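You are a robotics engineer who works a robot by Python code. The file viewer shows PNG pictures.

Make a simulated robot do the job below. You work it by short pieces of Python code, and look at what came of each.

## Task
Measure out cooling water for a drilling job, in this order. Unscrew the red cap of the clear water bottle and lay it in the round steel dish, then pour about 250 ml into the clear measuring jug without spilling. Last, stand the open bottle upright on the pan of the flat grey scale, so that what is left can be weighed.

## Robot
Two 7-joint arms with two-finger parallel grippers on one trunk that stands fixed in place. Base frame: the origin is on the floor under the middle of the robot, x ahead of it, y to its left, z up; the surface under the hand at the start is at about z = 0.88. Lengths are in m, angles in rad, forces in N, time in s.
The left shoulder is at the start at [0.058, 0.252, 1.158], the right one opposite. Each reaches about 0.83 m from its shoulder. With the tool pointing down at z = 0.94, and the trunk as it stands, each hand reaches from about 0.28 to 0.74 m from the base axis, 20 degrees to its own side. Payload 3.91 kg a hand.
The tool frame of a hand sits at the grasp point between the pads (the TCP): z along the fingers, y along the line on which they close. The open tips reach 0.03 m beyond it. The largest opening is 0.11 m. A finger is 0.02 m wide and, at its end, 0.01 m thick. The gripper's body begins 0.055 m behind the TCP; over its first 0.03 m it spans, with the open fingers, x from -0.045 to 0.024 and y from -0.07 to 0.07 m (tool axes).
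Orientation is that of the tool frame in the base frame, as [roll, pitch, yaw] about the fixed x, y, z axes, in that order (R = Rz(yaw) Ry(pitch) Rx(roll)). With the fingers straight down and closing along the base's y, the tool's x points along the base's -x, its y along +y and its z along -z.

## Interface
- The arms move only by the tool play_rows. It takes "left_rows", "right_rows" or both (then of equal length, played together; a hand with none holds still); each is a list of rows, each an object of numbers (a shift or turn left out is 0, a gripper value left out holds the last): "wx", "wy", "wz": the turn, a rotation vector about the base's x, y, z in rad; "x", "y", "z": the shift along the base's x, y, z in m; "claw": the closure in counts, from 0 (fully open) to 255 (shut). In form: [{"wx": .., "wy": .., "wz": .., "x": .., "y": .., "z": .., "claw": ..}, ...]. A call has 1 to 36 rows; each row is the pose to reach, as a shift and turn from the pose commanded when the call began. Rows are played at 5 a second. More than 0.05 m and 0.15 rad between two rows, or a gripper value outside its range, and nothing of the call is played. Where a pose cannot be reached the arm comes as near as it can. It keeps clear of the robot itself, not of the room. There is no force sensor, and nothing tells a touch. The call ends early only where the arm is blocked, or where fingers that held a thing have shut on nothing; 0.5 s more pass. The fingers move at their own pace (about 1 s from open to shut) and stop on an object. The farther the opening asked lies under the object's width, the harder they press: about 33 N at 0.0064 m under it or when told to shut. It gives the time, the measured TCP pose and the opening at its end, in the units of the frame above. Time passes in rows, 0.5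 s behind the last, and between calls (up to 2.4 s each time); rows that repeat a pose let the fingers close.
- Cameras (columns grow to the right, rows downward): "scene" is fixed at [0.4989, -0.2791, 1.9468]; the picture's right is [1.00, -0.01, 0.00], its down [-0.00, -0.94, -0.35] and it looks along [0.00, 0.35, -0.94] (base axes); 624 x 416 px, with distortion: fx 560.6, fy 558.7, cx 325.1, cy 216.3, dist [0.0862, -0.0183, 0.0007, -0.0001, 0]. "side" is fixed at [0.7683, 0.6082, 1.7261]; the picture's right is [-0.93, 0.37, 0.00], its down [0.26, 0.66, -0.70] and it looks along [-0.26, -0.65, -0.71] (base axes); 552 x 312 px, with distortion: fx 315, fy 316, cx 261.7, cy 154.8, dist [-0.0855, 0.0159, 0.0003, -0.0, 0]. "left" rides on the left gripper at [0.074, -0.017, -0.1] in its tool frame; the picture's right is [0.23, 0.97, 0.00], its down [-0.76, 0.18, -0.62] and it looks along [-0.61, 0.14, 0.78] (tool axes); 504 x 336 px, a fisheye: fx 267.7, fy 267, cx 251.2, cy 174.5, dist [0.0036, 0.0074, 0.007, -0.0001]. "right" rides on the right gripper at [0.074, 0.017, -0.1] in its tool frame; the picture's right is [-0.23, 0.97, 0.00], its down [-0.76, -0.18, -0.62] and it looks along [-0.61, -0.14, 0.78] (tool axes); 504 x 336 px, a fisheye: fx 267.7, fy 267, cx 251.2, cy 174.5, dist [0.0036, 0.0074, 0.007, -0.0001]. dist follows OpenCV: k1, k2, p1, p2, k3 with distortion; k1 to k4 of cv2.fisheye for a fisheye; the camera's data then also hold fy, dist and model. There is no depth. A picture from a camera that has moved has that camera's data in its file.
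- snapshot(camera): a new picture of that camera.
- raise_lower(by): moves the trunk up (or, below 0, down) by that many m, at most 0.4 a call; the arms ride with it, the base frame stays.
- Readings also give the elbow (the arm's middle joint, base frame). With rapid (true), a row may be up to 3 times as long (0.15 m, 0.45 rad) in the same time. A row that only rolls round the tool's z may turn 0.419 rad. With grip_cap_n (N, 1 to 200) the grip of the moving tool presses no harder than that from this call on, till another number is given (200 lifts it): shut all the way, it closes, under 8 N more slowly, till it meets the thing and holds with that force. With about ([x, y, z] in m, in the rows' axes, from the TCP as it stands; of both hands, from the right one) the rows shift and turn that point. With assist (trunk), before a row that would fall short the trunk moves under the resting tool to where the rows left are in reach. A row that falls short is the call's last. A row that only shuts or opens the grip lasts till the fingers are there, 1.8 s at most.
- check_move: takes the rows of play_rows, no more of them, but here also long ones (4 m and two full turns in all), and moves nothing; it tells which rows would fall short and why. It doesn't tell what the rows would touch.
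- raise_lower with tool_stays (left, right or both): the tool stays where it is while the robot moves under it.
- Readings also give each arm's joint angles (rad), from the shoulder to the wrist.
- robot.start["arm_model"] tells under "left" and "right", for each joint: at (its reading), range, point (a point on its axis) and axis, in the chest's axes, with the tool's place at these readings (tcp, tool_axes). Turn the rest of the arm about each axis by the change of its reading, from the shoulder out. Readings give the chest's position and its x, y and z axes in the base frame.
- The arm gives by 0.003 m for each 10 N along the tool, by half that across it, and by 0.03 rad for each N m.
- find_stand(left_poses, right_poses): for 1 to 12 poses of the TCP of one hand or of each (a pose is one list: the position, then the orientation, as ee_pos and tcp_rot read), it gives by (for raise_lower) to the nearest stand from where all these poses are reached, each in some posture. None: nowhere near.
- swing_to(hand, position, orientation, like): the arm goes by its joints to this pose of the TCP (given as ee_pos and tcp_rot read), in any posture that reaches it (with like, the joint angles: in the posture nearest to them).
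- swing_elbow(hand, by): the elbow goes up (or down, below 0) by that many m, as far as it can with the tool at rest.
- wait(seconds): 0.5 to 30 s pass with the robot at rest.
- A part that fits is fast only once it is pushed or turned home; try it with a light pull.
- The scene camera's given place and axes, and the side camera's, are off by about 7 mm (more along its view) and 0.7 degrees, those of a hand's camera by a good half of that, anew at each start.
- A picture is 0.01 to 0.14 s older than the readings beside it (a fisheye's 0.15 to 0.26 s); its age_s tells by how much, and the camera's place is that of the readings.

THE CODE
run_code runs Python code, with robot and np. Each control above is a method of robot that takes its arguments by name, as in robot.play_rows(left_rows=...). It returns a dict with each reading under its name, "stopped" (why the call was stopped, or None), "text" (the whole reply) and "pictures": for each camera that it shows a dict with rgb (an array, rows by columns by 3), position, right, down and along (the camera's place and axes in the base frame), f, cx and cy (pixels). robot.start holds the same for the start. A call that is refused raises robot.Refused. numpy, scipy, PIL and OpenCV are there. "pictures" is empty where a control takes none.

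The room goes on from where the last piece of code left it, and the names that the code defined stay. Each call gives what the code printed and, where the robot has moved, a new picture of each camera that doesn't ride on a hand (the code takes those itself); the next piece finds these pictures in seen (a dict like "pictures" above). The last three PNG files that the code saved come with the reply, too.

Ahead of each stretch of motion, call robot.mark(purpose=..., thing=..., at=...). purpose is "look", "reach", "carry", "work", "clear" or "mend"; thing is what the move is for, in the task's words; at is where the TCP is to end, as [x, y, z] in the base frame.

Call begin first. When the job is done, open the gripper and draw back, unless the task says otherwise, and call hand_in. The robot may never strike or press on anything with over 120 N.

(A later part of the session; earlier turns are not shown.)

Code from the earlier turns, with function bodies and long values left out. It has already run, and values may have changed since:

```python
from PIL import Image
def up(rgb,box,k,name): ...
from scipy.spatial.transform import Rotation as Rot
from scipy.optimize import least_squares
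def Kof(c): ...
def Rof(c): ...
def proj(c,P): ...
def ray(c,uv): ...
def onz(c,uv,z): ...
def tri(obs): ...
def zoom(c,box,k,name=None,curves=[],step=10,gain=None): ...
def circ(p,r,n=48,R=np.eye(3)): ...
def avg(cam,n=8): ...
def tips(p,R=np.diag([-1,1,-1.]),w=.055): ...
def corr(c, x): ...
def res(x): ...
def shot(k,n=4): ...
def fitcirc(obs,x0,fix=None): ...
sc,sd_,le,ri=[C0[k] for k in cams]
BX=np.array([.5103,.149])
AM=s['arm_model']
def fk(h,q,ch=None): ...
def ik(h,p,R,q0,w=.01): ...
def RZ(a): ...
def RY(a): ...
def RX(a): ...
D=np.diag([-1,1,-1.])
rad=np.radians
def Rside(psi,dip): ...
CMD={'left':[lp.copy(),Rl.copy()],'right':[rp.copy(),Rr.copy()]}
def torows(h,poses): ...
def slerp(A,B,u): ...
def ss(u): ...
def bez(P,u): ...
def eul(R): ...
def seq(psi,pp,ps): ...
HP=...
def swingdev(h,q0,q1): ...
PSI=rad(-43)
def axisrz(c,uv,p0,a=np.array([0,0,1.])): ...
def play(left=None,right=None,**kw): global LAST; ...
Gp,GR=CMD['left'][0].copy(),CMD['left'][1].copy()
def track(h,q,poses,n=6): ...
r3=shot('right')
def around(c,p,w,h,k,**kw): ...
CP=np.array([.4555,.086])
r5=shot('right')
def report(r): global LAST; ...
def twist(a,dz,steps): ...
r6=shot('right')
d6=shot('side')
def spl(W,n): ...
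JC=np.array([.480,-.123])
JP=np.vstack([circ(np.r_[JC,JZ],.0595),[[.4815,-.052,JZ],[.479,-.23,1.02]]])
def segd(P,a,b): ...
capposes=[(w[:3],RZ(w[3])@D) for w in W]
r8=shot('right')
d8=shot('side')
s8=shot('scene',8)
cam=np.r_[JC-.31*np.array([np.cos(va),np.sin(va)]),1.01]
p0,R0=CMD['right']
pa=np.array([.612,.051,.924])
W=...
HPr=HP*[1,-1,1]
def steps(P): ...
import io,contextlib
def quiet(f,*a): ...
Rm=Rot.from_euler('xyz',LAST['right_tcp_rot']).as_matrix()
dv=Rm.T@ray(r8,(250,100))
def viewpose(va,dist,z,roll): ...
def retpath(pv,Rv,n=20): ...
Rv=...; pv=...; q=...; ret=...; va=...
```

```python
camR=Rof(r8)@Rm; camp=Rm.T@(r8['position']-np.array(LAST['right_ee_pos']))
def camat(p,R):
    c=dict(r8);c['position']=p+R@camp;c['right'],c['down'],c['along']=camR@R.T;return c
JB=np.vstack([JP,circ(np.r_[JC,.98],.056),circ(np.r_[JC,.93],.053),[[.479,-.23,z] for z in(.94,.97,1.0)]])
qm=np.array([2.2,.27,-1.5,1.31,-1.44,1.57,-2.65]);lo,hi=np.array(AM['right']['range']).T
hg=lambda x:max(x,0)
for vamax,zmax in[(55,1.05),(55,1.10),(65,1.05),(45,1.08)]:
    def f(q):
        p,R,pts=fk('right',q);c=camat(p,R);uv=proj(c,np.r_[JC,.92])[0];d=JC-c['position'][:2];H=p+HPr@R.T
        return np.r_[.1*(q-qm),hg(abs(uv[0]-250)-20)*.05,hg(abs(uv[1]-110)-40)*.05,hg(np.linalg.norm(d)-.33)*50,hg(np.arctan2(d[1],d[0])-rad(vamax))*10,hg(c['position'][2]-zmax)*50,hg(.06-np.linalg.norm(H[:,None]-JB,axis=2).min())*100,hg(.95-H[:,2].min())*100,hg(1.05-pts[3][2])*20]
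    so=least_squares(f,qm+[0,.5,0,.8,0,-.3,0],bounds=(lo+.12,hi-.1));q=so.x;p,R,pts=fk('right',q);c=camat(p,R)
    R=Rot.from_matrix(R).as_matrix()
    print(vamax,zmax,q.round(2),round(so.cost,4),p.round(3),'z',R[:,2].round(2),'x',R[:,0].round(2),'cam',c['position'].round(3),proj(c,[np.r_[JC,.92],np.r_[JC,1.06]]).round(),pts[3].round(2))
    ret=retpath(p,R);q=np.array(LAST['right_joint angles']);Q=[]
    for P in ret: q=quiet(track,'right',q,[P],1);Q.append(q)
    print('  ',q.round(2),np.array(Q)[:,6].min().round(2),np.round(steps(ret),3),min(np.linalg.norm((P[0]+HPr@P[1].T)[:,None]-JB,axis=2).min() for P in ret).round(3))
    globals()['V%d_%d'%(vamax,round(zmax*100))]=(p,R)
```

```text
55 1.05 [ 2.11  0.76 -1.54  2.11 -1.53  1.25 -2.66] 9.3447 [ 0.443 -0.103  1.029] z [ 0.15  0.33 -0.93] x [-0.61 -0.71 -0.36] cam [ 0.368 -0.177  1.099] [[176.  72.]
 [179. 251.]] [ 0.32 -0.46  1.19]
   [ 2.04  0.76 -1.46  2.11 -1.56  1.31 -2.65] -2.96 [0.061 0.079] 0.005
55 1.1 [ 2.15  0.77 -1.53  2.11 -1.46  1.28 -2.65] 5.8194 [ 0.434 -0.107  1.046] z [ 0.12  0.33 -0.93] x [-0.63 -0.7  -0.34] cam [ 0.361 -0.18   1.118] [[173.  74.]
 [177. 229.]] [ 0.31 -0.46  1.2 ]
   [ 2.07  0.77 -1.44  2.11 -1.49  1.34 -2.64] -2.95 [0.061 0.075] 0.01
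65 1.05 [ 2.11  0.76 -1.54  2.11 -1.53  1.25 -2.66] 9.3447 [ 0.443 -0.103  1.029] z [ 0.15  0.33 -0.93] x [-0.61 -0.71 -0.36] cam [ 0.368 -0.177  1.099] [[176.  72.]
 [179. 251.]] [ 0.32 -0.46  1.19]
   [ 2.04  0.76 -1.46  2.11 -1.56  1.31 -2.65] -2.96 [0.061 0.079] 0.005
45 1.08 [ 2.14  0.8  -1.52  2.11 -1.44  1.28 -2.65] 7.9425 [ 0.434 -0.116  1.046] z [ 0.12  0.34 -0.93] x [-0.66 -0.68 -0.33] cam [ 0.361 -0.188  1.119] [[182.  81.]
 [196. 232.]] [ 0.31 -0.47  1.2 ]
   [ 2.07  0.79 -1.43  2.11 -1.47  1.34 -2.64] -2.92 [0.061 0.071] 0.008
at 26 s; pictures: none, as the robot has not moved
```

```python
for p,yaw,dip in [([.385,-.235,.975],45,65),([.385,-.235,.975],38,65),([.385,-.22,.975],38,68),([.385,-.2,.975],35,68),([.39,-.24,.975],38,60)]:
    p=np.array(p);R=Rside(rad(yaw),rad(dip));c=camat(p,R)
    W=spl([np.r_[pa,0],[.611,.05,.955,0],[.605,.035,1.01,0],[.575,-.03,1.09,.05],[.5,-.12,1.115,.25],np.r_[p[:2]+[.025,.025],1.085,.65],np.r_[p[:2]+.002,1.03,.9],np.r_[p,1]],22)
    ret=[(w[:3],slerp(R0,R,w[3])) for w in W]
    q=np.array(LAST['right_joint angles']);Q=[]
    for P in ret: q=quiet(track,'right',q,[P],1);Q.append(q)
    print(p,yaw,dip,q.round(2),np.array(Q)[:,6].min().round(2),np.array(Q)[:,3].max().round(2),np.round(steps(ret),3),min(np.linalg.norm((P[0]+HPr@P[1].T)[:,None]-JB,axis=2).min() for P in ret).round(3))
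    print('   cam',c['position'].round(3),proj(c,[np.r_[JC,.915],[.428,-.123,.915],np.r_[JC,.885]]).round().tolist(),robot.check_move(right_rows=torows('right',ret))['text'][:150])
```

```text
[ 0.385 -0.235  0.975] 45 65 [ 1.94  1.28 -1.55  2.45 -1.78  1.16 -2.72] -2.81 2.45 [0.041 0.068] 0.044
   cam [ 0.295 -0.298  1.036] [[285.0, 177.0], [319.0, 153.0], [280.0, 152.0]] every row is in reach
[ 0.385 -0.235  0.975] 38 65 [ 1.96  1.27 -1.57  2.48 -1.85  1.19 -2.55] -2.81 2.48 [0.041 0.06 ] 0.044
   cam [ 0.288 -0.287  1.036] [[301.0, 172.0], [333.0, 147.0], [296.0, 148.0]] every row is in reach
[ 0.385 -0.22   0.975] 38 68 [ 1.98  1.18 -1.57  2.46 -1.82  1.25 -2.49] -2.81 2.46 [0.04  0.055] 0.041
   cam [ 0.291 -0.27   1.041] [[291.0, 178.0], [322.0, 150.0], [286.0, 154.0]] every row is in reach
[ 0.385 -0.2    0.975] 35 68 [ 1.99  1.1  -1.58  2.47 -1.87  1.28 -2.35] -2.81 2.47 [0.039 0.056] 0.038
   cam [ 0.288 -0.245  1.041] [[280.0, 174.0], [309.0, 143.0], [276.0, 149.0]] every row is in reach
[ 0.39  -0.24   0.975] 38 60 [ 1.93  1.33 -1.57  2.49 -1.91  1.09 -2.57] -2.81 2.49 [0.041 0.07 ] 0.043
   cam [ 0.289 -0.295  1.026] [[305.0, 158.0], [339.0, 134.0], [300.0, 133.0]] every row is in reach
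at 26 s; pictures: scene, side
```

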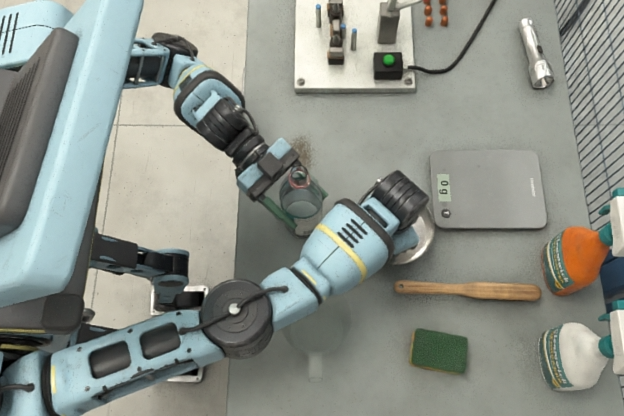

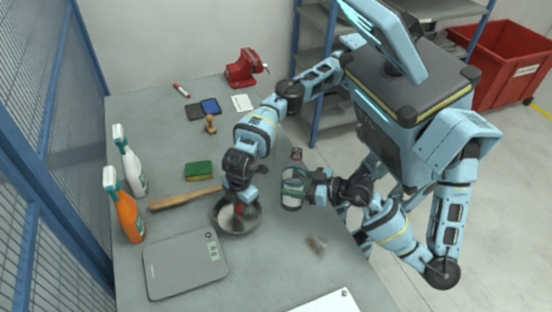

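```python
p=np.array([.383,-.225,.975]);R=Rside(rad(52),rad(61));c=camat(p,R)
W=spl([np.r_[pa,0],[.611,.05,.955,0],[.605,.035,1.01,0],[.575,-.03,1.09,.05],[.5,-.12,1.115,.25],np.r_[p[:2]+[.025,.025],1.085,.65],np.r_[p[:2]+.002,1.03,.9],np.r_[p,1]],19)
ret=[(w[:3],slerp(R0,R,w[3]),135 if i<4 else max(0,135-20*(i-3))) for i,w in enumerate(W)]
ck=robot.check_move(right_rows=torows('right',ret))['text'];cl=min(np.linalg.norm((P[0]+HPr@P[1].T)[:,None]-JB,axis=2).min() for P in ret)
print(ck,steps(ret),cl,W[:6,2])
if ck.startswith('every') and cl>.035:
    robot.mark(purpose='clear',thing='red cap',at=list(map(float,p)))
    r=play(right=[(pa-[0,0,.0005],R0,135)]+ret)
    r9=shot('right',10);zoom(r9,(130,50,400,260),5,'a.png',step=20)
    s9=shot('scene',10);d9=shot('side',10);zoom(s9,(260,140,460,390),5,'b.png',step=20)
```

```text
every row is in reach (np.float64(0.04648679967222542), 0.09639025337512966) 0.034499050684674175 [0.92854168 0.94141611 0.96136203 0.98765479 1.01654053 1.0487407 ]
at 26 s; pictures: scene, side
```

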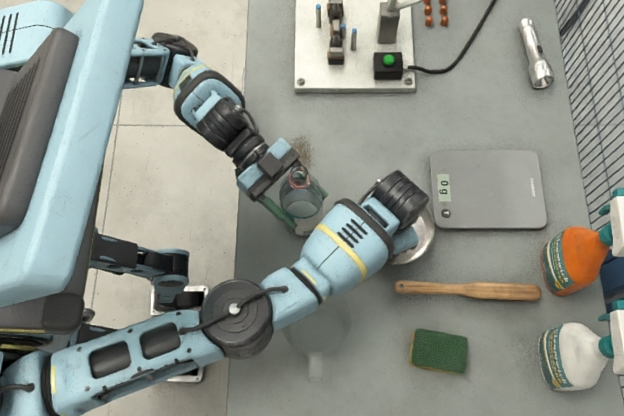

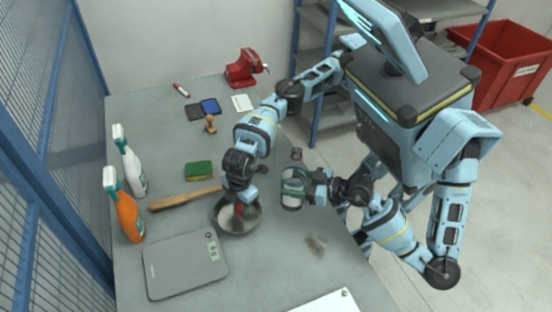

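```python
p=np.array([.380,-.228,.975]);R=Rside(rad(52),rad(62))
W=spl([np.r_[pa,0],[.611,.05,.955,0],[.605,.035,1.01,0],[.575,-.03,1.09,.05],[.49,-.12,1.12,.25],np.r_[p[:2]+[.018,.025],1.09,.65],np.r_[p[:2]+.001,1.03,.9],np.r_[p,1]],20)
ret=[(w[:3],slerp(R0,R,w[3]),135 if i<4 else max(0,135-20*(i-3))) for i,w in enumerate(W)]
ck=robot.check_move(right_rows=torows('right',ret))['text'];cl=min(np.linalg.norm((P[0]+HPr@P[1].T)[:,None]-JB,axis=2).min() for P in ret)
print(ck,steps(ret),cl)
if ck.startswith('every') and cl>.035:
    robot.mark(purpose='clear',thing='red cap',at=list(map(float,p)))
    r=play(right=[(pa-[0,0,.0005],R0,255),(pa-[0,0,.0005],R0,135)]+ret)
    r9=shot('right',10);zoom(r9,(130,50,400,260),5,'a.png',step=20)
    s9=shot('scene',10);d9=shot('side',10);zoom(s9,(260,140,460,390),5,'b.png',step=20)
```

```text
every row is in reach (np.float64(0.04541928632461114), 0.09034087387695255) 0.03971015509324077
left [0.4501, 0.0907, 1.0035] err [0.     0.0011 0.0017] [0.002 0.002 0.   ] w 0.0689 q [0.761, 0.677, -0.599, 2.431, 0.461, -0.871, 0.389] el [0.1692, 0.449, 0.9127]
right [0.3787, -0.2267, 0.9753] err [-0.0013  0.0013  0.0003] [-0.002  0.003 -0.001] w 0.11 q [1.841, 1.306, -1.452, 2.463, -1.754, 1.112, -2.866] el [0.1739, -0.5658, 1.1412]
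t 30.9 stopped None
at 31 s; pictures: scene, side, a.png, b.png
```

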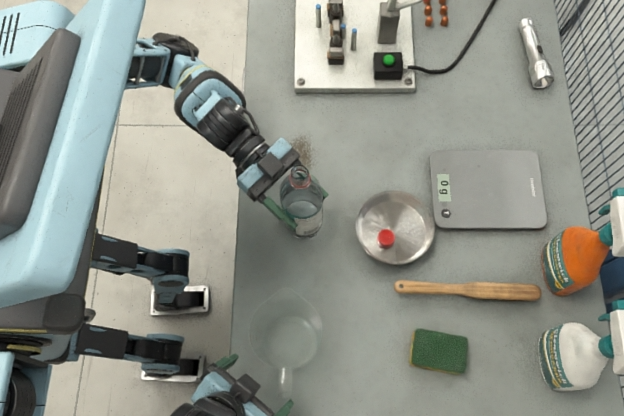

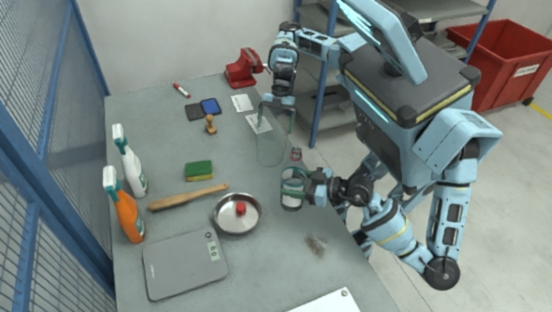

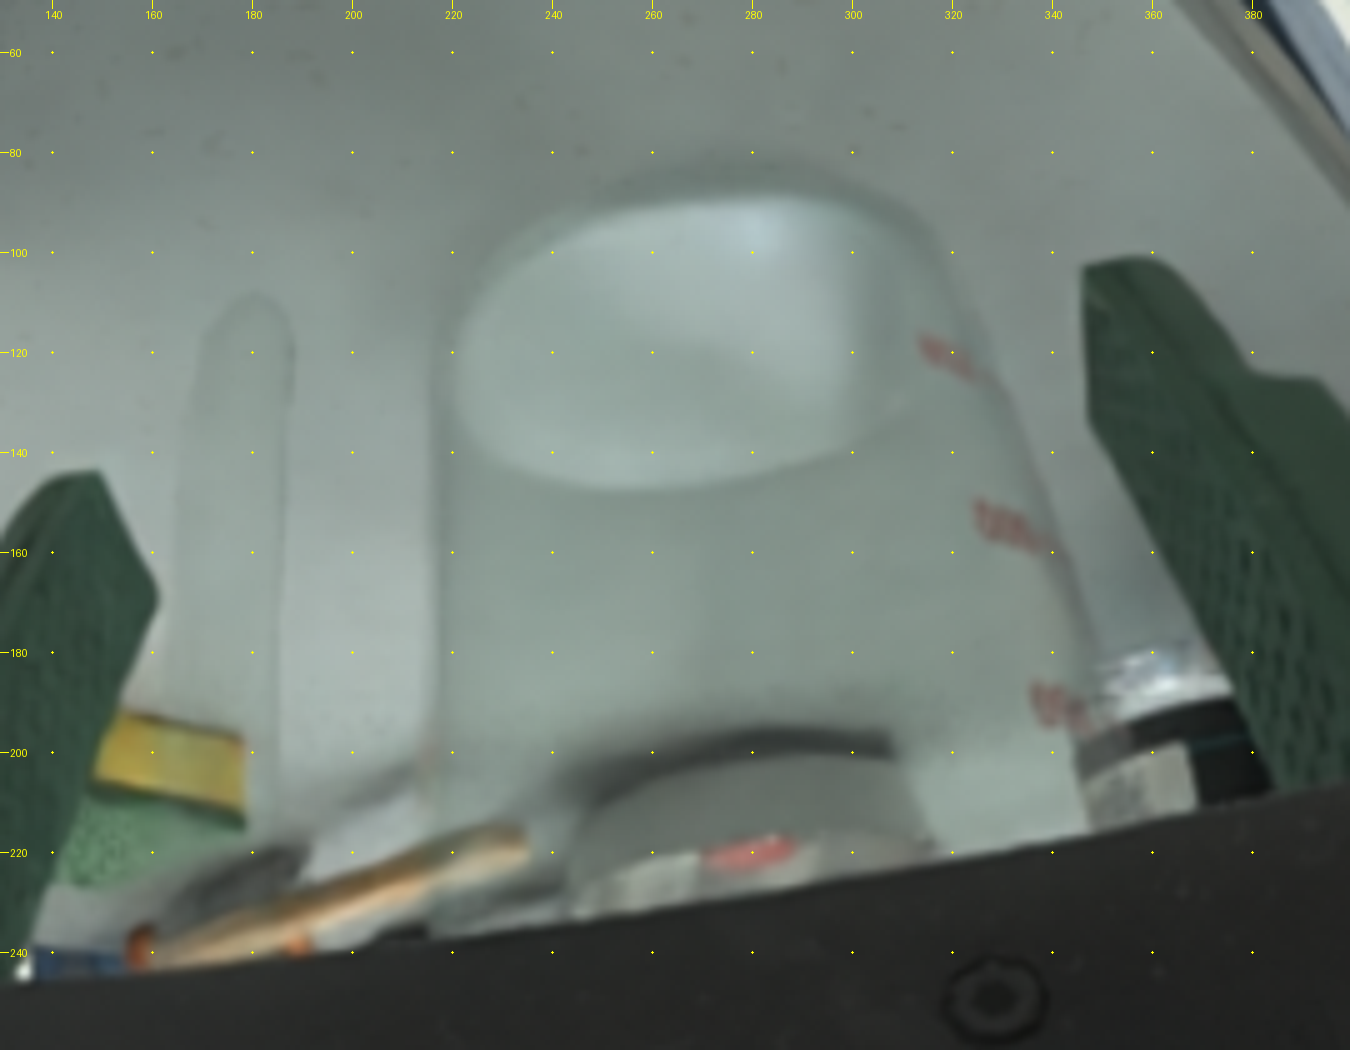

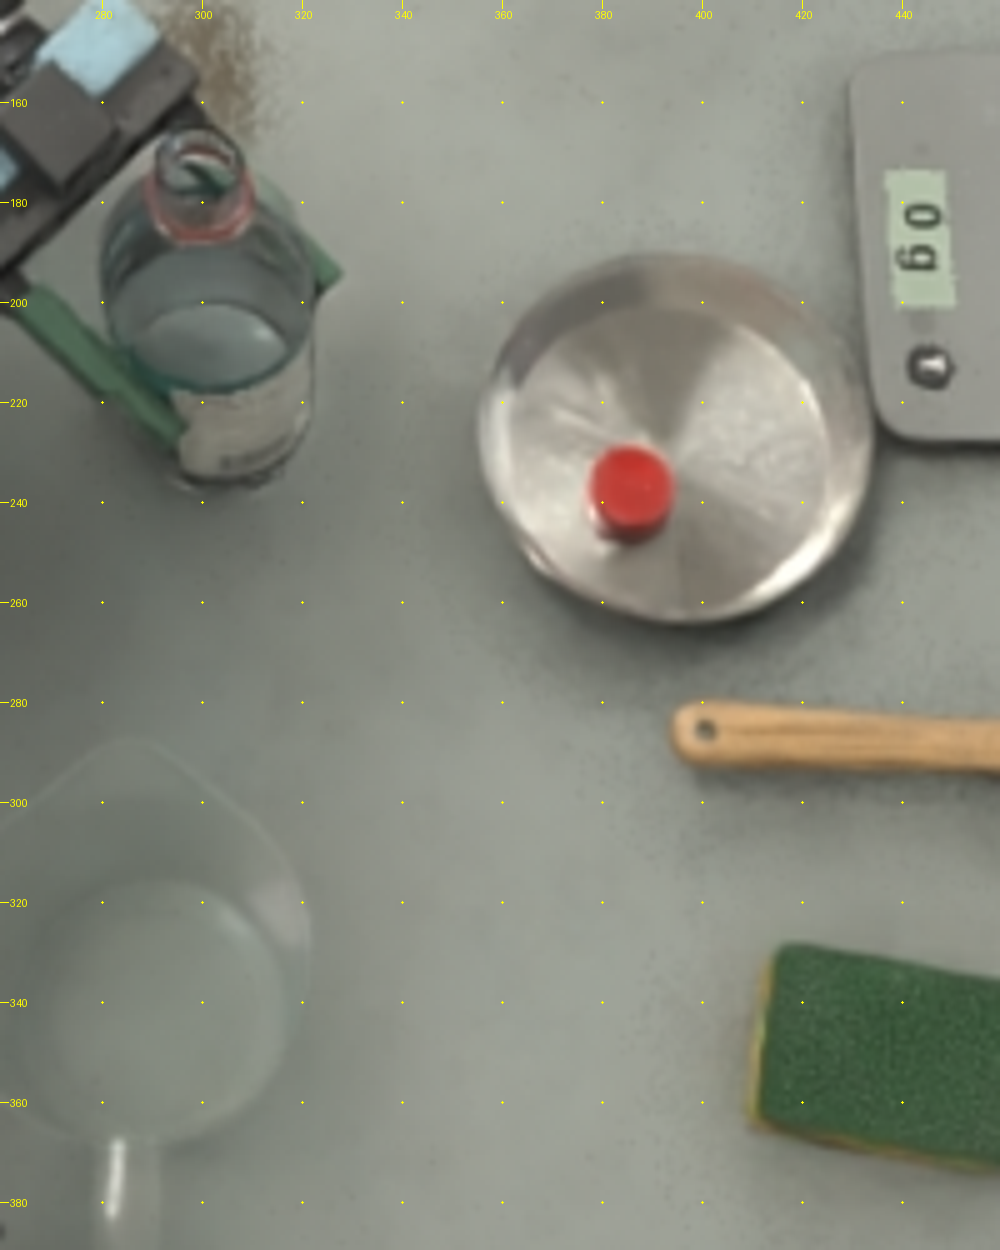

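```python
Image.fromarray(np.hstack([zoom(c,(230,260,370,416),4,step=20,gain=3) for c in(sc,s8,s9)])).save('a.png')
Image.fromarray(np.hstack([zoom(c,(230,80,315,190),6,step=20,gain=2.5) for c in(d6,d8,d9)])).save('b.png')
zoom(s9,(190,270,340,416),8,'c.png',gain=3)
for P in ret:
    H=P[0]+HPr@P[1].T;dd=np.linalg.norm(H[:,None]-JB,axis=2);i,j=np.unravel_index(dd.argmin(),dd.shape);print(P[0].round(3),P[2],dd.min().round(3),H[i].round(3),JB[j].round(3))
print(LAST['text'])
```

```text
[0.612 0.051 0.928] 135 0.086 [0.519 0.025 1.028] [ 0.482 -0.052  1.027]
[0.612 0.051 0.94 ] 135 0.086 [0.519 0.025 1.04 ] [ 0.482 -0.052  1.027]
[0.611 0.05  0.959] 135 0.09 [0.518 0.024 1.059] [ 0.482 -0.052  1.027]
[0.609 0.045 0.983] 135 0.097 [0.516 0.019 1.083] [ 0.482 -0.052  1.027]
[0.605 0.035 1.011] 115 0.106 [ 0.614 -0.039  1.066] [ 0.532 -0.093  1.027]
[0.598 0.018 1.041] 95 0.1 [ 0.618 -0.045  1.011] [ 0.532 -0.093  1.027]
[ 0.587 -0.007  1.071] 75 0.08 [ 0.603 -0.06   1.041] [ 0.532 -0.093  1.027]
[ 0.573 -0.034  1.092] 55 0.066 [ 0.589 -0.087  1.062] [ 0.537 -0.108  1.027]
[ 0.549 -0.063  1.106] 35 0.056 [ 0.567 -0.115  1.075] [ 0.539 -0.115  1.027]
[ 0.517 -0.094  1.117] 15 0.058 [ 0.538 -0.145  1.085] [ 0.535 -0.146  1.027]
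[ 0.486 -0.124  1.12 ] 0 0.061 [ 0.51  -0.173  1.088] [ 0.51  -0.175  1.027]
[ 0.452 -0.154  1.115] 0 0.058 [ 0.48  -0.2    1.082] [ 0.48  -0.182  1.027]
[ 0.42  -0.181  1.104] 0 0.055 [ 0.459 -0.232  1.071] [ 0.479 -0.23   1.02 ]
[ 0.399 -0.202  1.091] 0 0.05 [ 0.456 -0.237  1.064] [ 0.479 -0.23   1.02 ]
[ 0.387 -0.218  1.066] 0 0.041 [ 0.448 -0.248  1.04 ] [ 0.479 -0.23   1.02 ]
[ 0.381 -0.227  1.034] 0 0.042 [ 0.444 -0.253  1.011] [ 0.479 -0.23   1.02 ]
[ 0.38  -0.228  1.01 ] 0 0.042 [ 0.445 -0.251  0.988] [ 0.479 -0.23   1.   ]
[ 0.38  -0.228  0.992] 0 0.04 [ 0.445 -0.251  0.969] [ 0.479 -0.23   0.97 ]
[ 0.38  -0.228  0.979] 0 0.041 [ 0.445 -0.25   0.957] [ 0.479 -0.23   0.97 ]
[ 0.38  -0.228  0.975] 0 0.041 [ 0.445 -0.25   0.953] [ 0.479 -0.23   0.94 ]
t: 30.9
left_ee_pos: [0.4501, 0.0907, 1.0035]
left_tcp_rot: [-3.14, 1.306, 2.393]
left_grip_width: 0.0689
left_joint angles: [0.761, 0.677, -0.599, 2.431, 0.461, -0.871, 0.389]
left_elbow: [0.1692, 0.449, 0.9127]
right_ee_pos: [0.3787, -0.2267, 0.9753]
right_tcp_rot: [3.14, 0.485, -2.236]
right_grip_width: 0.11
right_joint angles: [1.841, 1.306, -1.452, 2.463, -1.754, 1.112, -2.866]
right_elbow: [0.1739, -0.5658, 1.1412]
right joints allow a turn about the tool's z of: [5.76, 0.0]
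trunk travel left (down, up): [-0.42, 0.095]
chest position: [0.0398, -0.0003, 1.1658]
chest axes: [[0.908, 0.0, -0.4191], [0.0, 1.0, 0.0], [0.4191, 0.0, 0.908]]
at 31 s; pictures: a.png, b.png, c.png
```

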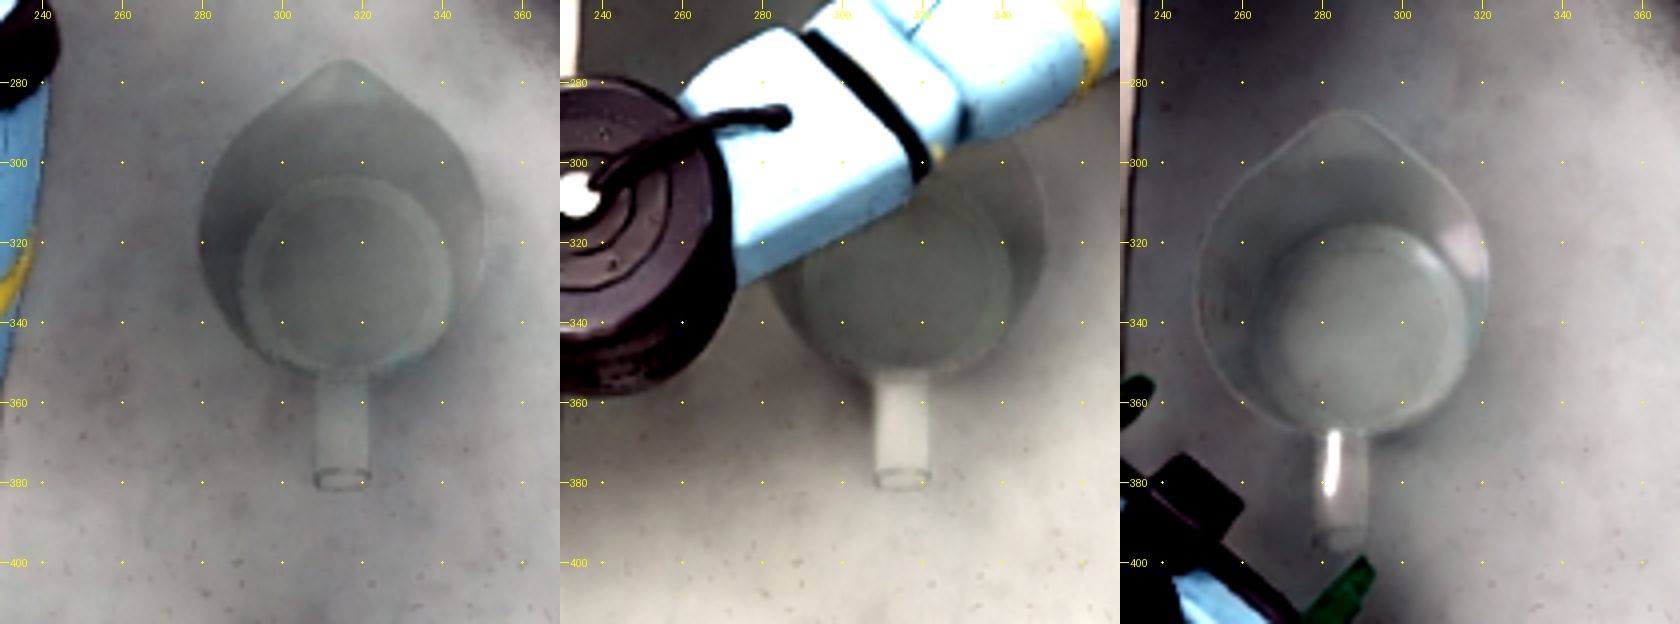

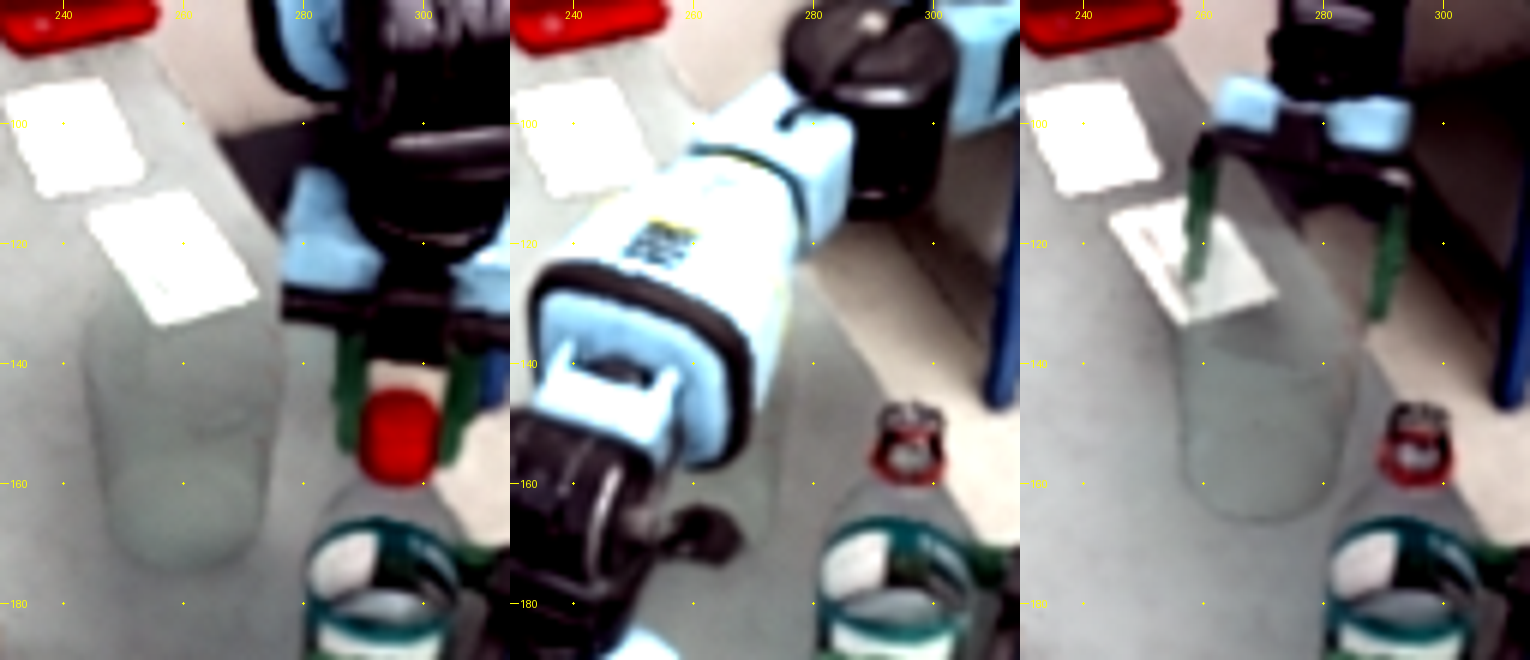

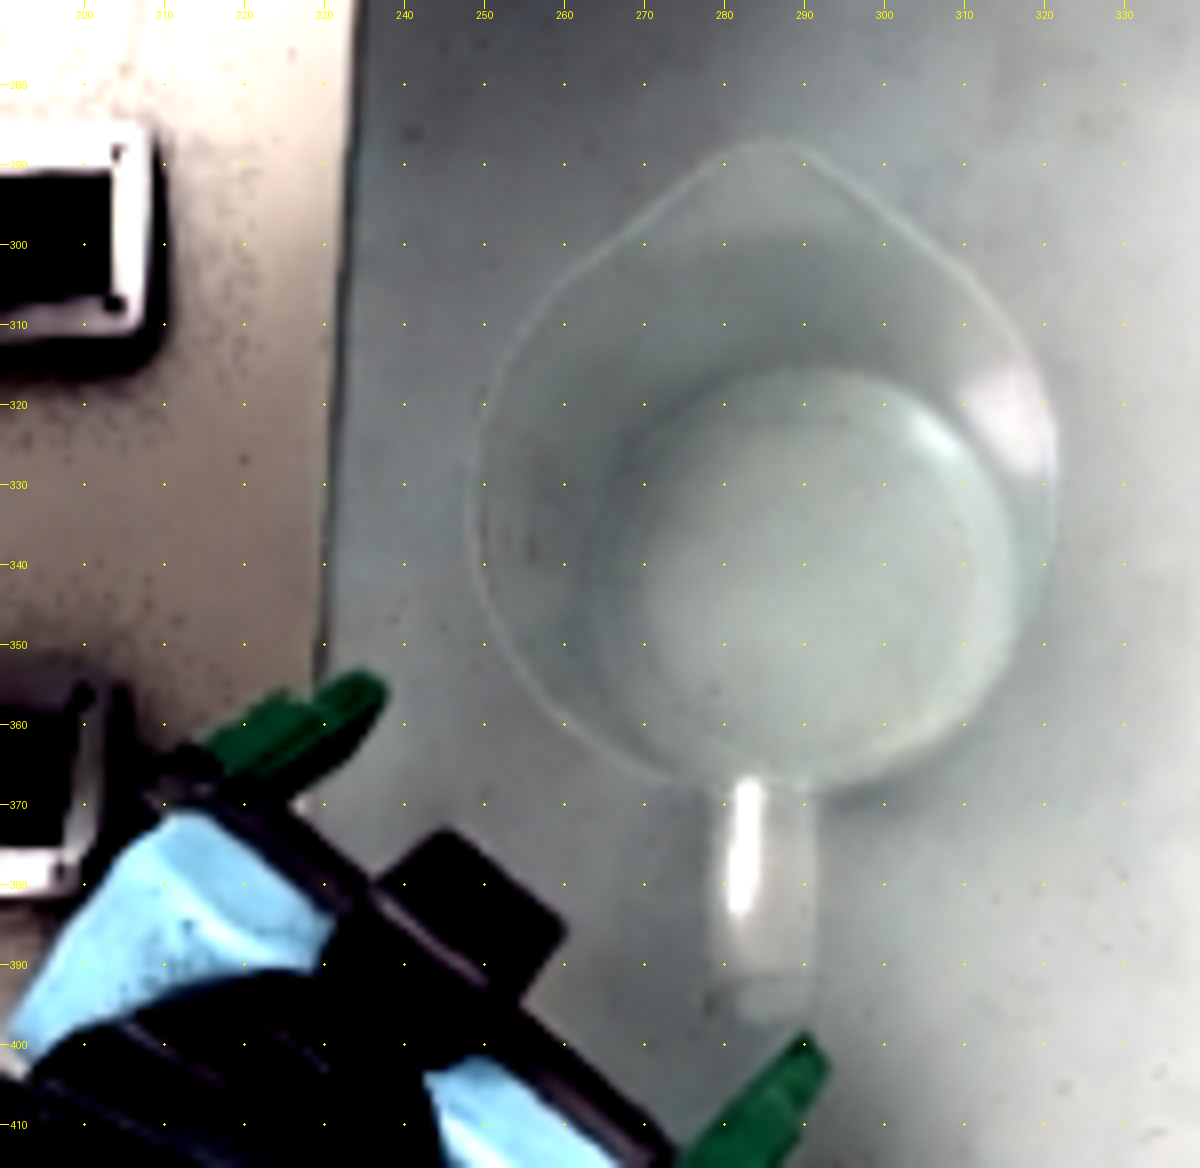

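```python
def fitz(c,pts,z):
    P=np.array([onz(c,p,z)[:2] for p in pts]);A=np.c_[2*P,np.ones(len(P))];x=np.linalg.lstsq(A,(P**2).sum(1),rcond=None)[0];return x[:2].round(4),np.sqrt(x[2]+x[:2]@x[:2]).round(4)
print('old',fitz(sc,[(279.2,319),(350.8,318),(284.7,300),(345.5,300),(285.7,340),(300,352),(347,335)],1.027))
print('new',fitz(s9,[(248.2,332),(322,331),(253,313),(315.5,310),(256,356),(270,366),(302,365),(314.5,354)],1.027))
print('spout',onz(s9,(285.5,287),1.028),'handle',onz(s9,(285,397.5),1.005),'finger',onz(s9,(290,398.5),.953))
print('bottom',fitcirc([(s9,[(263.5,342),(316.7,341),(291,315.3),(272,322.5),(309,322)]),(r9,[(220,124),(256,147.7),(284,88),(240,95.5),(300,139),(228,141),(305,93)]),(d9,[(270,166)])],[.43,-.145,.888,.049]))
J2=np.array([.4300,-.1455])
for uv in[(215.5,125),(216,160),(216.5,185),(319,100),(331,127),(343,160),(349,182)]: print(uv,axisrz(r9,uv,np.r_[J2,0]))
zoom(r9,(200,70,370,215),8,'a.png',gain=3,curves=[circ(np.r_[J2,.888],.049),circ(np.r_[J2,.9145],.0515),circ(np.r_[J2,.9465],.0539)])
Image.fromarray(np.rot90(np.array(zoom(r9,(295,95,365,210),10,gain=4,step=0)),2)).save('b.png')
l9=shot('left',10);zoom(l9,(0,0,200,170),6,'c.png',gain=2,curves=[circ(np.r_[J2,1.027],.0592)])
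```

```text
old (array([ 0.4788, -0.1265]), np.float64(0.0581))
new (array([ 0.4308, -0.1463]), np.float64(0.0595))
spout [ 0.42996087 -0.07499388  1.028     ] handle [ 0.43145679 -0.24660284  1.005     ] finger [ 0.4362423  -0.24646663  0.953     ]
bottom (array([ 0.4306, -0.1441,  0.8861,  0.048 ]), array([ 0.6,  0.5, -0.7,  0.1,  0.2, -1.3, -0.4, -0.4,  1.4,  0.4,  0.8,
       -0.4,  0.2]))
(215.5, 125) (0.0502, 0.8873)
(216, 160) (0.0513, 0.9235)
(216.5, 185) (0.0521, 0.9463)
(319, 100) (-0.0494, 0.8792)
(331, 127) (-0.0524, 0.9108)
(343, 160) (-0.0544, 0.9433)
(349, 182) (-0.0545, 0.9623)
at 31 s; pictures: a.png, b.png, c.png
```

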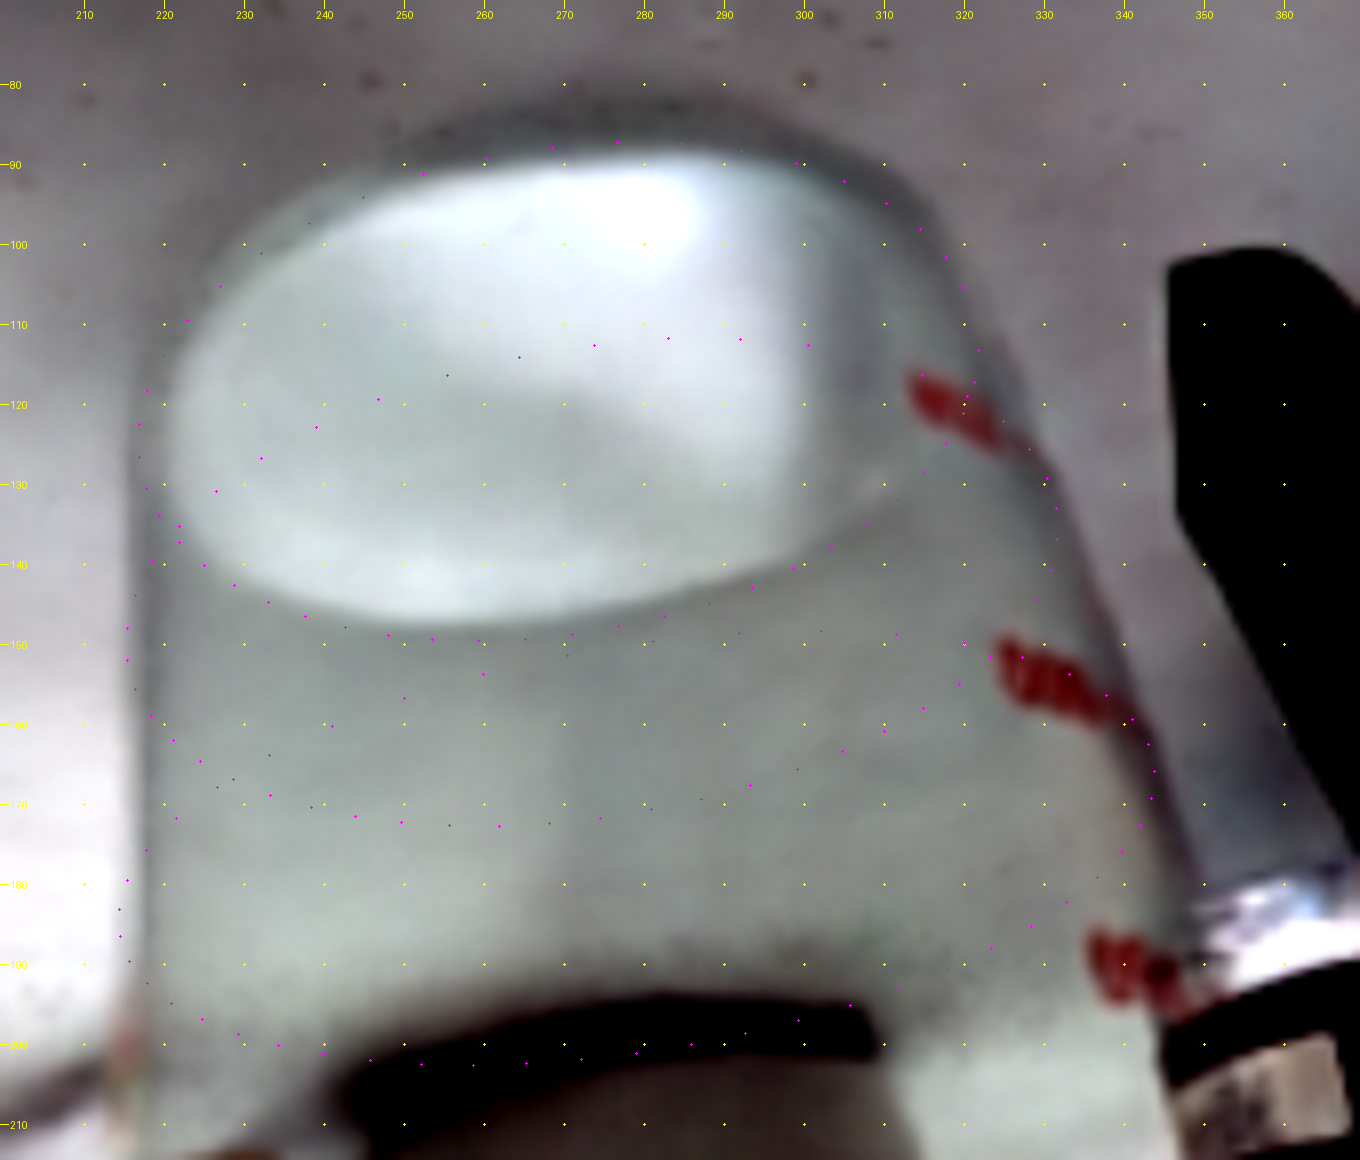

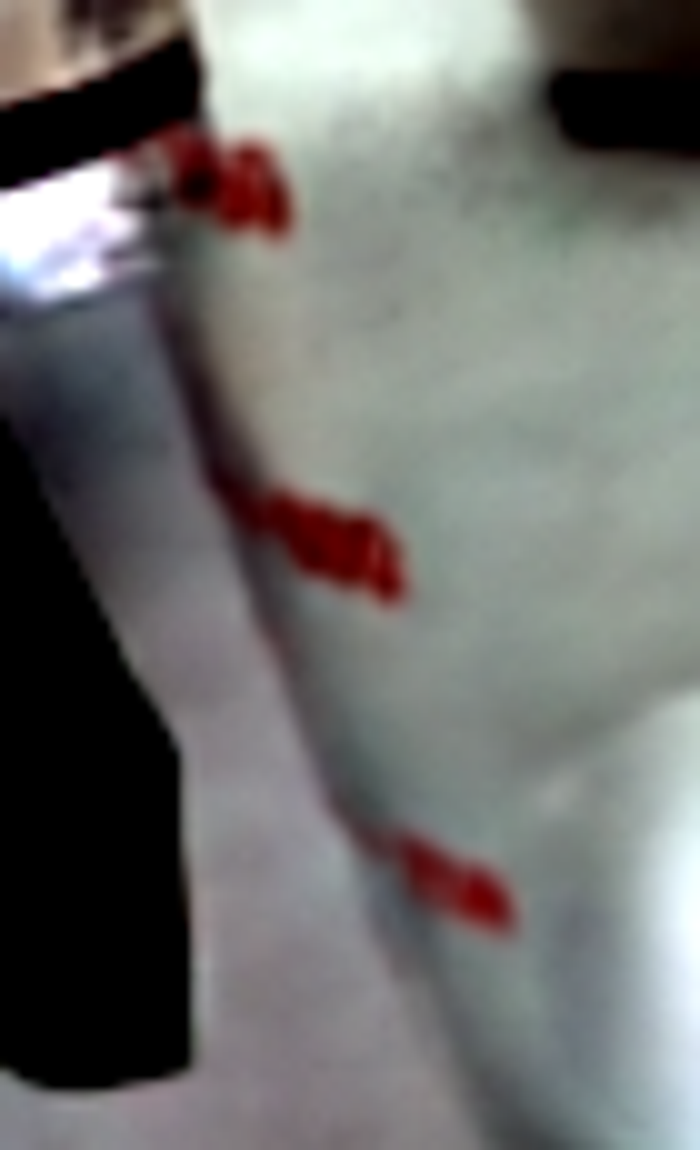

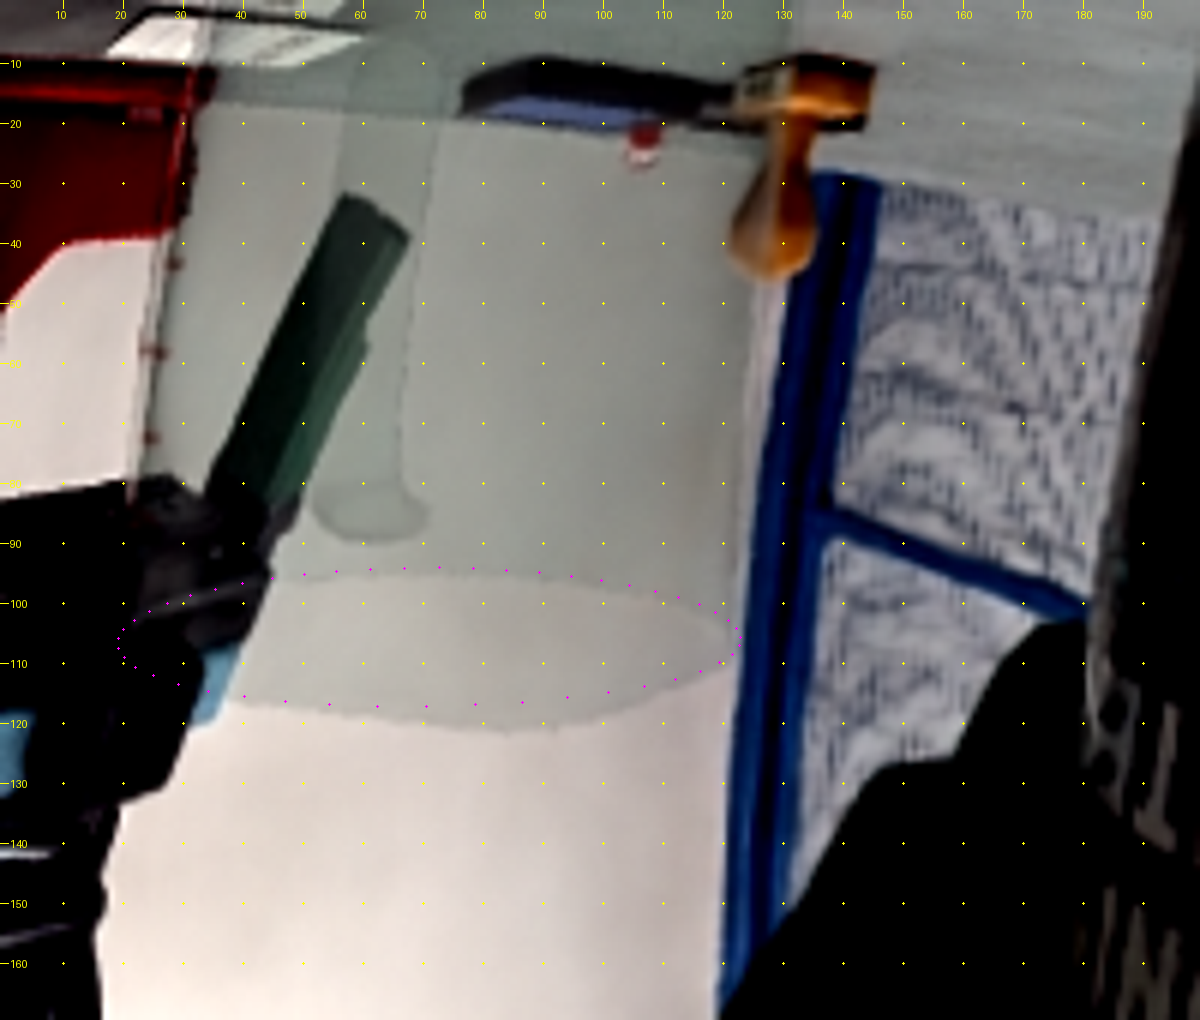

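```python
J2=np.array([.4300,-.1450]);JZ=1.028
print('capdish',tri([(s9,np.array((385.7,236.3))),(d9,np.array((241,206.3))),(r9,np.array((279.3,219.5)))]))
print('water',fitcirc([(r6,[(249,97.5),(221,87),(214,70),(280,84),(287,66),(234,95)]),(r5,[(252,99.5),(215,70),(268,96)]),(s8,[(300,188),(285,194.5),(315,195)]),(d8,[(293,177.3)]),(r3,[(379.5,82),(374,96),(365,102.5)])],[.455,.086,.99,.035]))
ZT=.880
Bt=GR.T@(np.r_[BX,ZT]-Gp)
prof_h=np.array([.002,.008,.162,.167,.176,.192,.212,.218,.243]);prof_r=np.array([.031,.0363,.0363,.0348,.030,.0226,.013,.0112,.0112])
hh=np.linspace(.002,.243,500);rr=np.interp(hh,prof_h,prof_r)
def keep(th,head=0):
    t=rad(th);lev=.243*np.cos(t)-.0112*np.sin(t)+head
    u=np.clip((hh*np.cos(t)-lev)/np.sin(t)/rr,-1,1)
    return np.trapezoid(rr**2*(np.arccos(u)-u*np.sqrt(1-u*u)),hh)*1e6
print([(t,round(keep(t)),round(keep(t,.002))) for t in[1,70,75,78,80,82,84,86,88,90,91,92,93,94,95,96,97,98,100]])
```

```text
capdish (array([0.61150199, 0.04947507, 0.91335854]), [array([-0.4, -0.3]), array([-0.6, -0.2]), array([ 0.5, -0.4])])
water (array([0.4511, 0.0844, 0.9808, 0.0378]), array([-0.2,  1.2, -0.8,  0.7,  0.4,  0.4, -0.8, -0.1, -0.7,  0.1,  0.2,
       -1.2, -0.3,  0.3,  0.3,  0. ]))
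[(1, 776, 776), (70, 724, 734), (75, 673, 688), (78, 619, 640), (80, 566, 591), (82, 503, 531), (84, 436, 464), (86, 366, 394), (88, 296, 324), (90, 227, 255), (91, 195, 221), (92, 163, 189), (93, 133, 158), (94, 105, 128), (95, 80, 101), (96, 59, 77), (97, 42, 57), (98, 31, 43), (100, 15, 23)]
at 31 s; pictures: none, as the robot has not moved
```

```python
print('water',fitcirc([(r6,[(249,97.5),(221,87),(214,70),(280,84),(287,66),(234,95)]),(r5,[(252,99.5),(215,70),(268,96)]),(s8,[(300,188),(285,194.5),(315,195)]),(d8,[(293,177.3)]),(r3,[(379.5,82),(374,96),(365,102.5)])],[.99,.035],fix=[.455,.0855]))
CH=(np.array(LAST['chest position']),np.array(LAST['chest axes']).T)
# bottle frame B (upright, yaw 0 = pour direction -y): tool pose from bottle pose
RB0=RZ(PSI);TB_R=RB0.T@GR;TB_p=RB0.T@(Gp-np.r_[BX,ZT])
LIP=np.array([0,-.0125,.243])
oh=np.r_[0,np.linspace(.005,.165,17),.176,.185,.192,.2,.212,.217,.225,.23,.243];orr=np.interp(oh,[0,.005,.163,.176,.192,.212,.217,.225,.227,.243],[.034,.038,.038,.031,.0235,.0145,.018,.017,.014,.014])
BS=np.vstack([circ([0,0,h],r_,24) for h,r_ in zip(oh,orr)])
def fromlip(lip,pp,th):
    RB=RZ(pp)@RX(th);o=lip-RB@LIP;return o+RB@TB_p,RB@TB_R
def bott(P): RB=P[1]@TB_R.T;return P[0]-RB@TB_p,RB
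an=np.linspace(-np.pi,np.pi,90);jr=.0595+.0125*np.clip(1-np.abs(an)/.55,0,1)
JR=np.c_[J2[0]+jr*np.sin(an),J2[1]+jr*np.cos(an),0*an+JZ+.001]
def clear(P):
    o,RB=bott(P);S=o+BS@RB.T;H=P[0]+HP@P[1].T
    return np.linalg.norm(S[:,None]-JR,axis=2).min().round(3),np.linalg.norm(H[:,None]-JR,axis=2).min().round(3),S[:,2].min().round(3),H[:,2].min().round(3)
def armclear(q):
    pts=fk('left',q)[2];out=[]
    for a,b,r_ in[(pts[3],pts[3]+1e-6,.075),(pts[3],pts[4],.05),(pts[4],pts[5],.062)]:
        P=a+np.outer(np.linspace(0,1,10),b-a);out.append((np.hypot(np.clip(.32-P[:,0],0,9),np.clip(P[:,2]-.882,0,9))-r_).min())
    return round(min(out),3)
PP=rad(-40);dP=np.array([np.sin(PP),-np.cos(PP),0])
def lipat(th): return np.r_[J2,0]-.016*dP+[0,0,np.interp(th,[70,84,95],[1.085,1.066,1.060])]
p0,R0=CMD['left'];pe,Re=fromlip(lipat(83),PP,rad(83))
path=[]
for u in np.linspace(0,1,19)[1:]:
    v=ss(u);path.append((bez([p0,p0+[.01,0,.06],pe+[-.005,.01,.012],pe],v),RZ(PSI+(PP-PSI)*v)@RX(rad(83)*v)@TB_R))
pour=[fromlip(lipat(t),PP,rad(t)) for t in(86,90,96)]
SC=np.array([.832,.155]);RBs=RZ(rad(-22));Ps=(np.r_[SC,.900]+RBs@TB_p,RBs@TB_R)
back=[path[-1],(np.array([.56,.02,1.075]),RZ(PP)@RX(rad(40))@TB_R),(np.array([.68,.11,1.06]),RZ(rad(-30))@TB_R),Ps]
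print(robot.check_move(left_rows=torows('left',path+pour+back))['text'],steps(path))
q=np.array(LAST['left_joint angles'])
for P in path+pour+back:
    q=quiet(track,'left',q,[P],3);print(P[0].round(3),clear(P),q.round(2),fk('left',q)[2][3].round(3),armclear(q))
```

```text
water (array([0.9768, 0.0373]), array([-1.4, -0.5, -1.8,  1.9,  3.2, -1.3, -0.1, -2.7,  1.5,  0.8,  2.3,
       -2.2,  1.3,  0.9,  0.1, -0.5]))
every row is in reach (np.float64(0.01647456488208741), 0.12030023275841795)
[0.45  0.09  1.003] (np.float64(0.122), np.float64(0.097), np.float64(0.896), np.float64(0.937)) [ 0.77  0.67 -0.6   2.43  0.45 -0.87  0.38] [0.17  0.446 0.91 ] 0.045
[0.451 0.089 1.008] (np.float64(0.121), np.float64(0.097), np.float64(0.899), np.float64(0.941)) [ 0.79  0.67 -0.61  2.43  0.44 -0.89  0.37] [0.175 0.446 0.911] 0.044
[0.453 0.088 1.014] (np.float64(0.119), np.float64(0.095), np.float64(0.905), np.float64(0.947)) [ 0.81  0.67 -0.63  2.44  0.41 -0.92  0.34] [0.182 0.444 0.914] 0.042
[0.456 0.085 1.022] (np.float64(0.116), np.float64(0.092), np.float64(0.911), np.float64(0.954)) [ 0.85  0.65 -0.65  2.45  0.38 -0.96  0.31] [0.192 0.44  0.916] 0.04
[0.46  0.08  1.031] (np.float64(0.111), np.float64(0.087), np.float64(0.919), np.float64(0.963)) [ 0.9   0.63 -0.68  2.44  0.34 -1.01  0.27] [0.205 0.434 0.919] 0.038
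[0.466 0.072 1.039] (np.float64(0.104), np.float64(0.082), np.float64(0.928), np.float64(0.972)) [ 0.96  0.61 -0.72  2.44  0.29 -1.05  0.22] [0.22  0.425 0.922] 0.033
[0.473 0.062 1.047] (np.float64(0.096), np.float64(0.076), np.float64(0.937), np.float64(0.981)) [ 1.01  0.57 -0.77  2.42  0.23 -1.09  0.16] [0.235 0.414 0.925] 0.02
[0.48  0.05  1.054] (np.float64(0.085), np.float64(0.072), np.float64(0.947), np.float64(0.99)) [ 1.07  0.53 -0.83  2.39  0.16 -1.13  0.09] [0.251 0.401 0.929] 0.009
[0.488 0.037 1.059] (np.float64(0.075), np.float64(0.068), np.float64(0.957), np.float64(0.999)) [ 1.12  0.49 -0.88  2.35  0.1  -1.15  0.03] [0.266 0.389 0.934] 0.0
[0.496 0.023 1.063] (np.float64(0.065), np.float64(0.064), np.float64(0.967), np.float64(1.003)) [ 1.17  0.46 -0.94  2.31  0.03 -1.17 -0.04] [0.278 0.377 0.939] -0.004
[0.504 0.011 1.066] (np.float64(0.056), np.float64(0.049), np.float64(0.976), np.float64(1.003)) [ 1.21  0.42 -0.99  2.27 -0.04 -1.17 -0.1 ] [0.289 0.366 0.945] -0.005
[ 5.100e-01 -1.000e-03  1.067e+00] (np.float64(0.047), np.float64(0.037), np.float64(0.985), np.float64(1.001)) [ 1.24  0.4  -1.04  2.23 -0.09 -1.17 -0.16] [0.297 0.358 0.95 ] -0.004
[ 0.515 -0.009  1.067] (np.float64(0.041), np.float64(0.031), np.float64(0.993), np.float64(0.999)) [ 1.27  0.38 -1.08  2.2  -0.15 -1.17 -0.21] [0.304 0.351 0.954] -0.001
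[ 0.519 -0.016  1.066] (np.float64(0.036), np.float64(0.03), np.float64(1.0), np.float64(0.997)) [ 1.29  0.37 -1.11  2.17 -0.19 -1.16 -0.25] [0.308 0.348 0.958] 0.002
[ 0.521 -0.02   1.065] (np.float64(0.03), np.float64(0.033), np.float64(1.005), np.float64(0.995)) [ 1.31  0.37 -1.14  2.15 -0.23 -1.16 -0.28] [0.312 0.346 0.961] 0.004
[ 0.522 -0.022  1.064] (np.float64(0.025), np.float64(0.037), np.float64(1.009), np.float64(0.994)) [ 1.32  0.37 -1.17  2.14 -0.26 -1.15 -0.31] [0.313 0.345 0.963] 0.006
[ 0.523 -0.023  1.063] (np.float64(0.022), np.float64(0.041), np.float64(1.012), np.float64(0.993)) [ 1.32  0.37 -1.18  2.13 -0.28 -1.15 -0.33] [0.314 0.345 0.964] 0.008
[ 0.523 -0.024  1.063] (np.float64(0.021), np.float64(0.042), np.float64(1.013), np.float64(0.993)) [ 1.32  0.37 -1.18  2.13 -0.29 -1.15 -0.33] [0.315 0.345 0.965] 0.008
[ 0.523 -0.024  1.068] (np.float64(0.022), np.float64(0.043), np.float64(1.023), np.float64(0.997)) [ 1.34  0.37 -1.2   2.13 -0.29 -1.15 -0.36] [0.318 0.346 0.97 ] 0.013
[ 0.523 -0.024  1.075] (np.float64(0.024), np.float64(0.045), np.float64(1.037), np.float64(1.005)) [ 1.37  0.37 -1.21  2.14 -0.3  -1.16 -0.41] [0.322 0.347 0.977] 0.02
[ 0.521 -0.026  1.087] (np.float64(0.027), np.float64(0.047), np.float64(1.044), np.float64(1.011)) [ 1.41  0.38 -1.24  2.14 -0.31 -1.17 -0.47] [0.329 0.348 0.988] 0.031
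[ 0.523 -0.024  1.063] (np.float64(0.021), np.float64(0.042), np.float64(1.013), np.float64(0.993)) [ 1.32  0.37 -1.18  2.13 -0.29 -1.15 -0.33] [0.315 0.345 0.965] 0.008
[0.56  0.02  1.075] (np.float64(0.108), np.float64(0.077), np.float64(0.971), np.float64(1.014)) [ 1.24  0.4  -0.86  2.1   0.18 -1.07 -0.01] [0.3   0.359 0.954] -0.001
[0.68 0.11 1.06] (np.float64(0.261), np.float64(0.218), np.float64(0.953), np.float64(0.994)) [ 1.24  0.37 -0.56  1.7   0.57 -0.86  0.2 ] [0.303 0.358 0.957] 0.002
[0.826 0.158 1.007] (np.float64(0.404), np.float64(0.35), np.float64(0.9), np.float64(0.941)) [ 1.5   0.21 -0.63  0.86  0.81 -0.46 -0.16] [0.359 0.303 1.021] 0.064
at 31 s; pictures: scene, side
```

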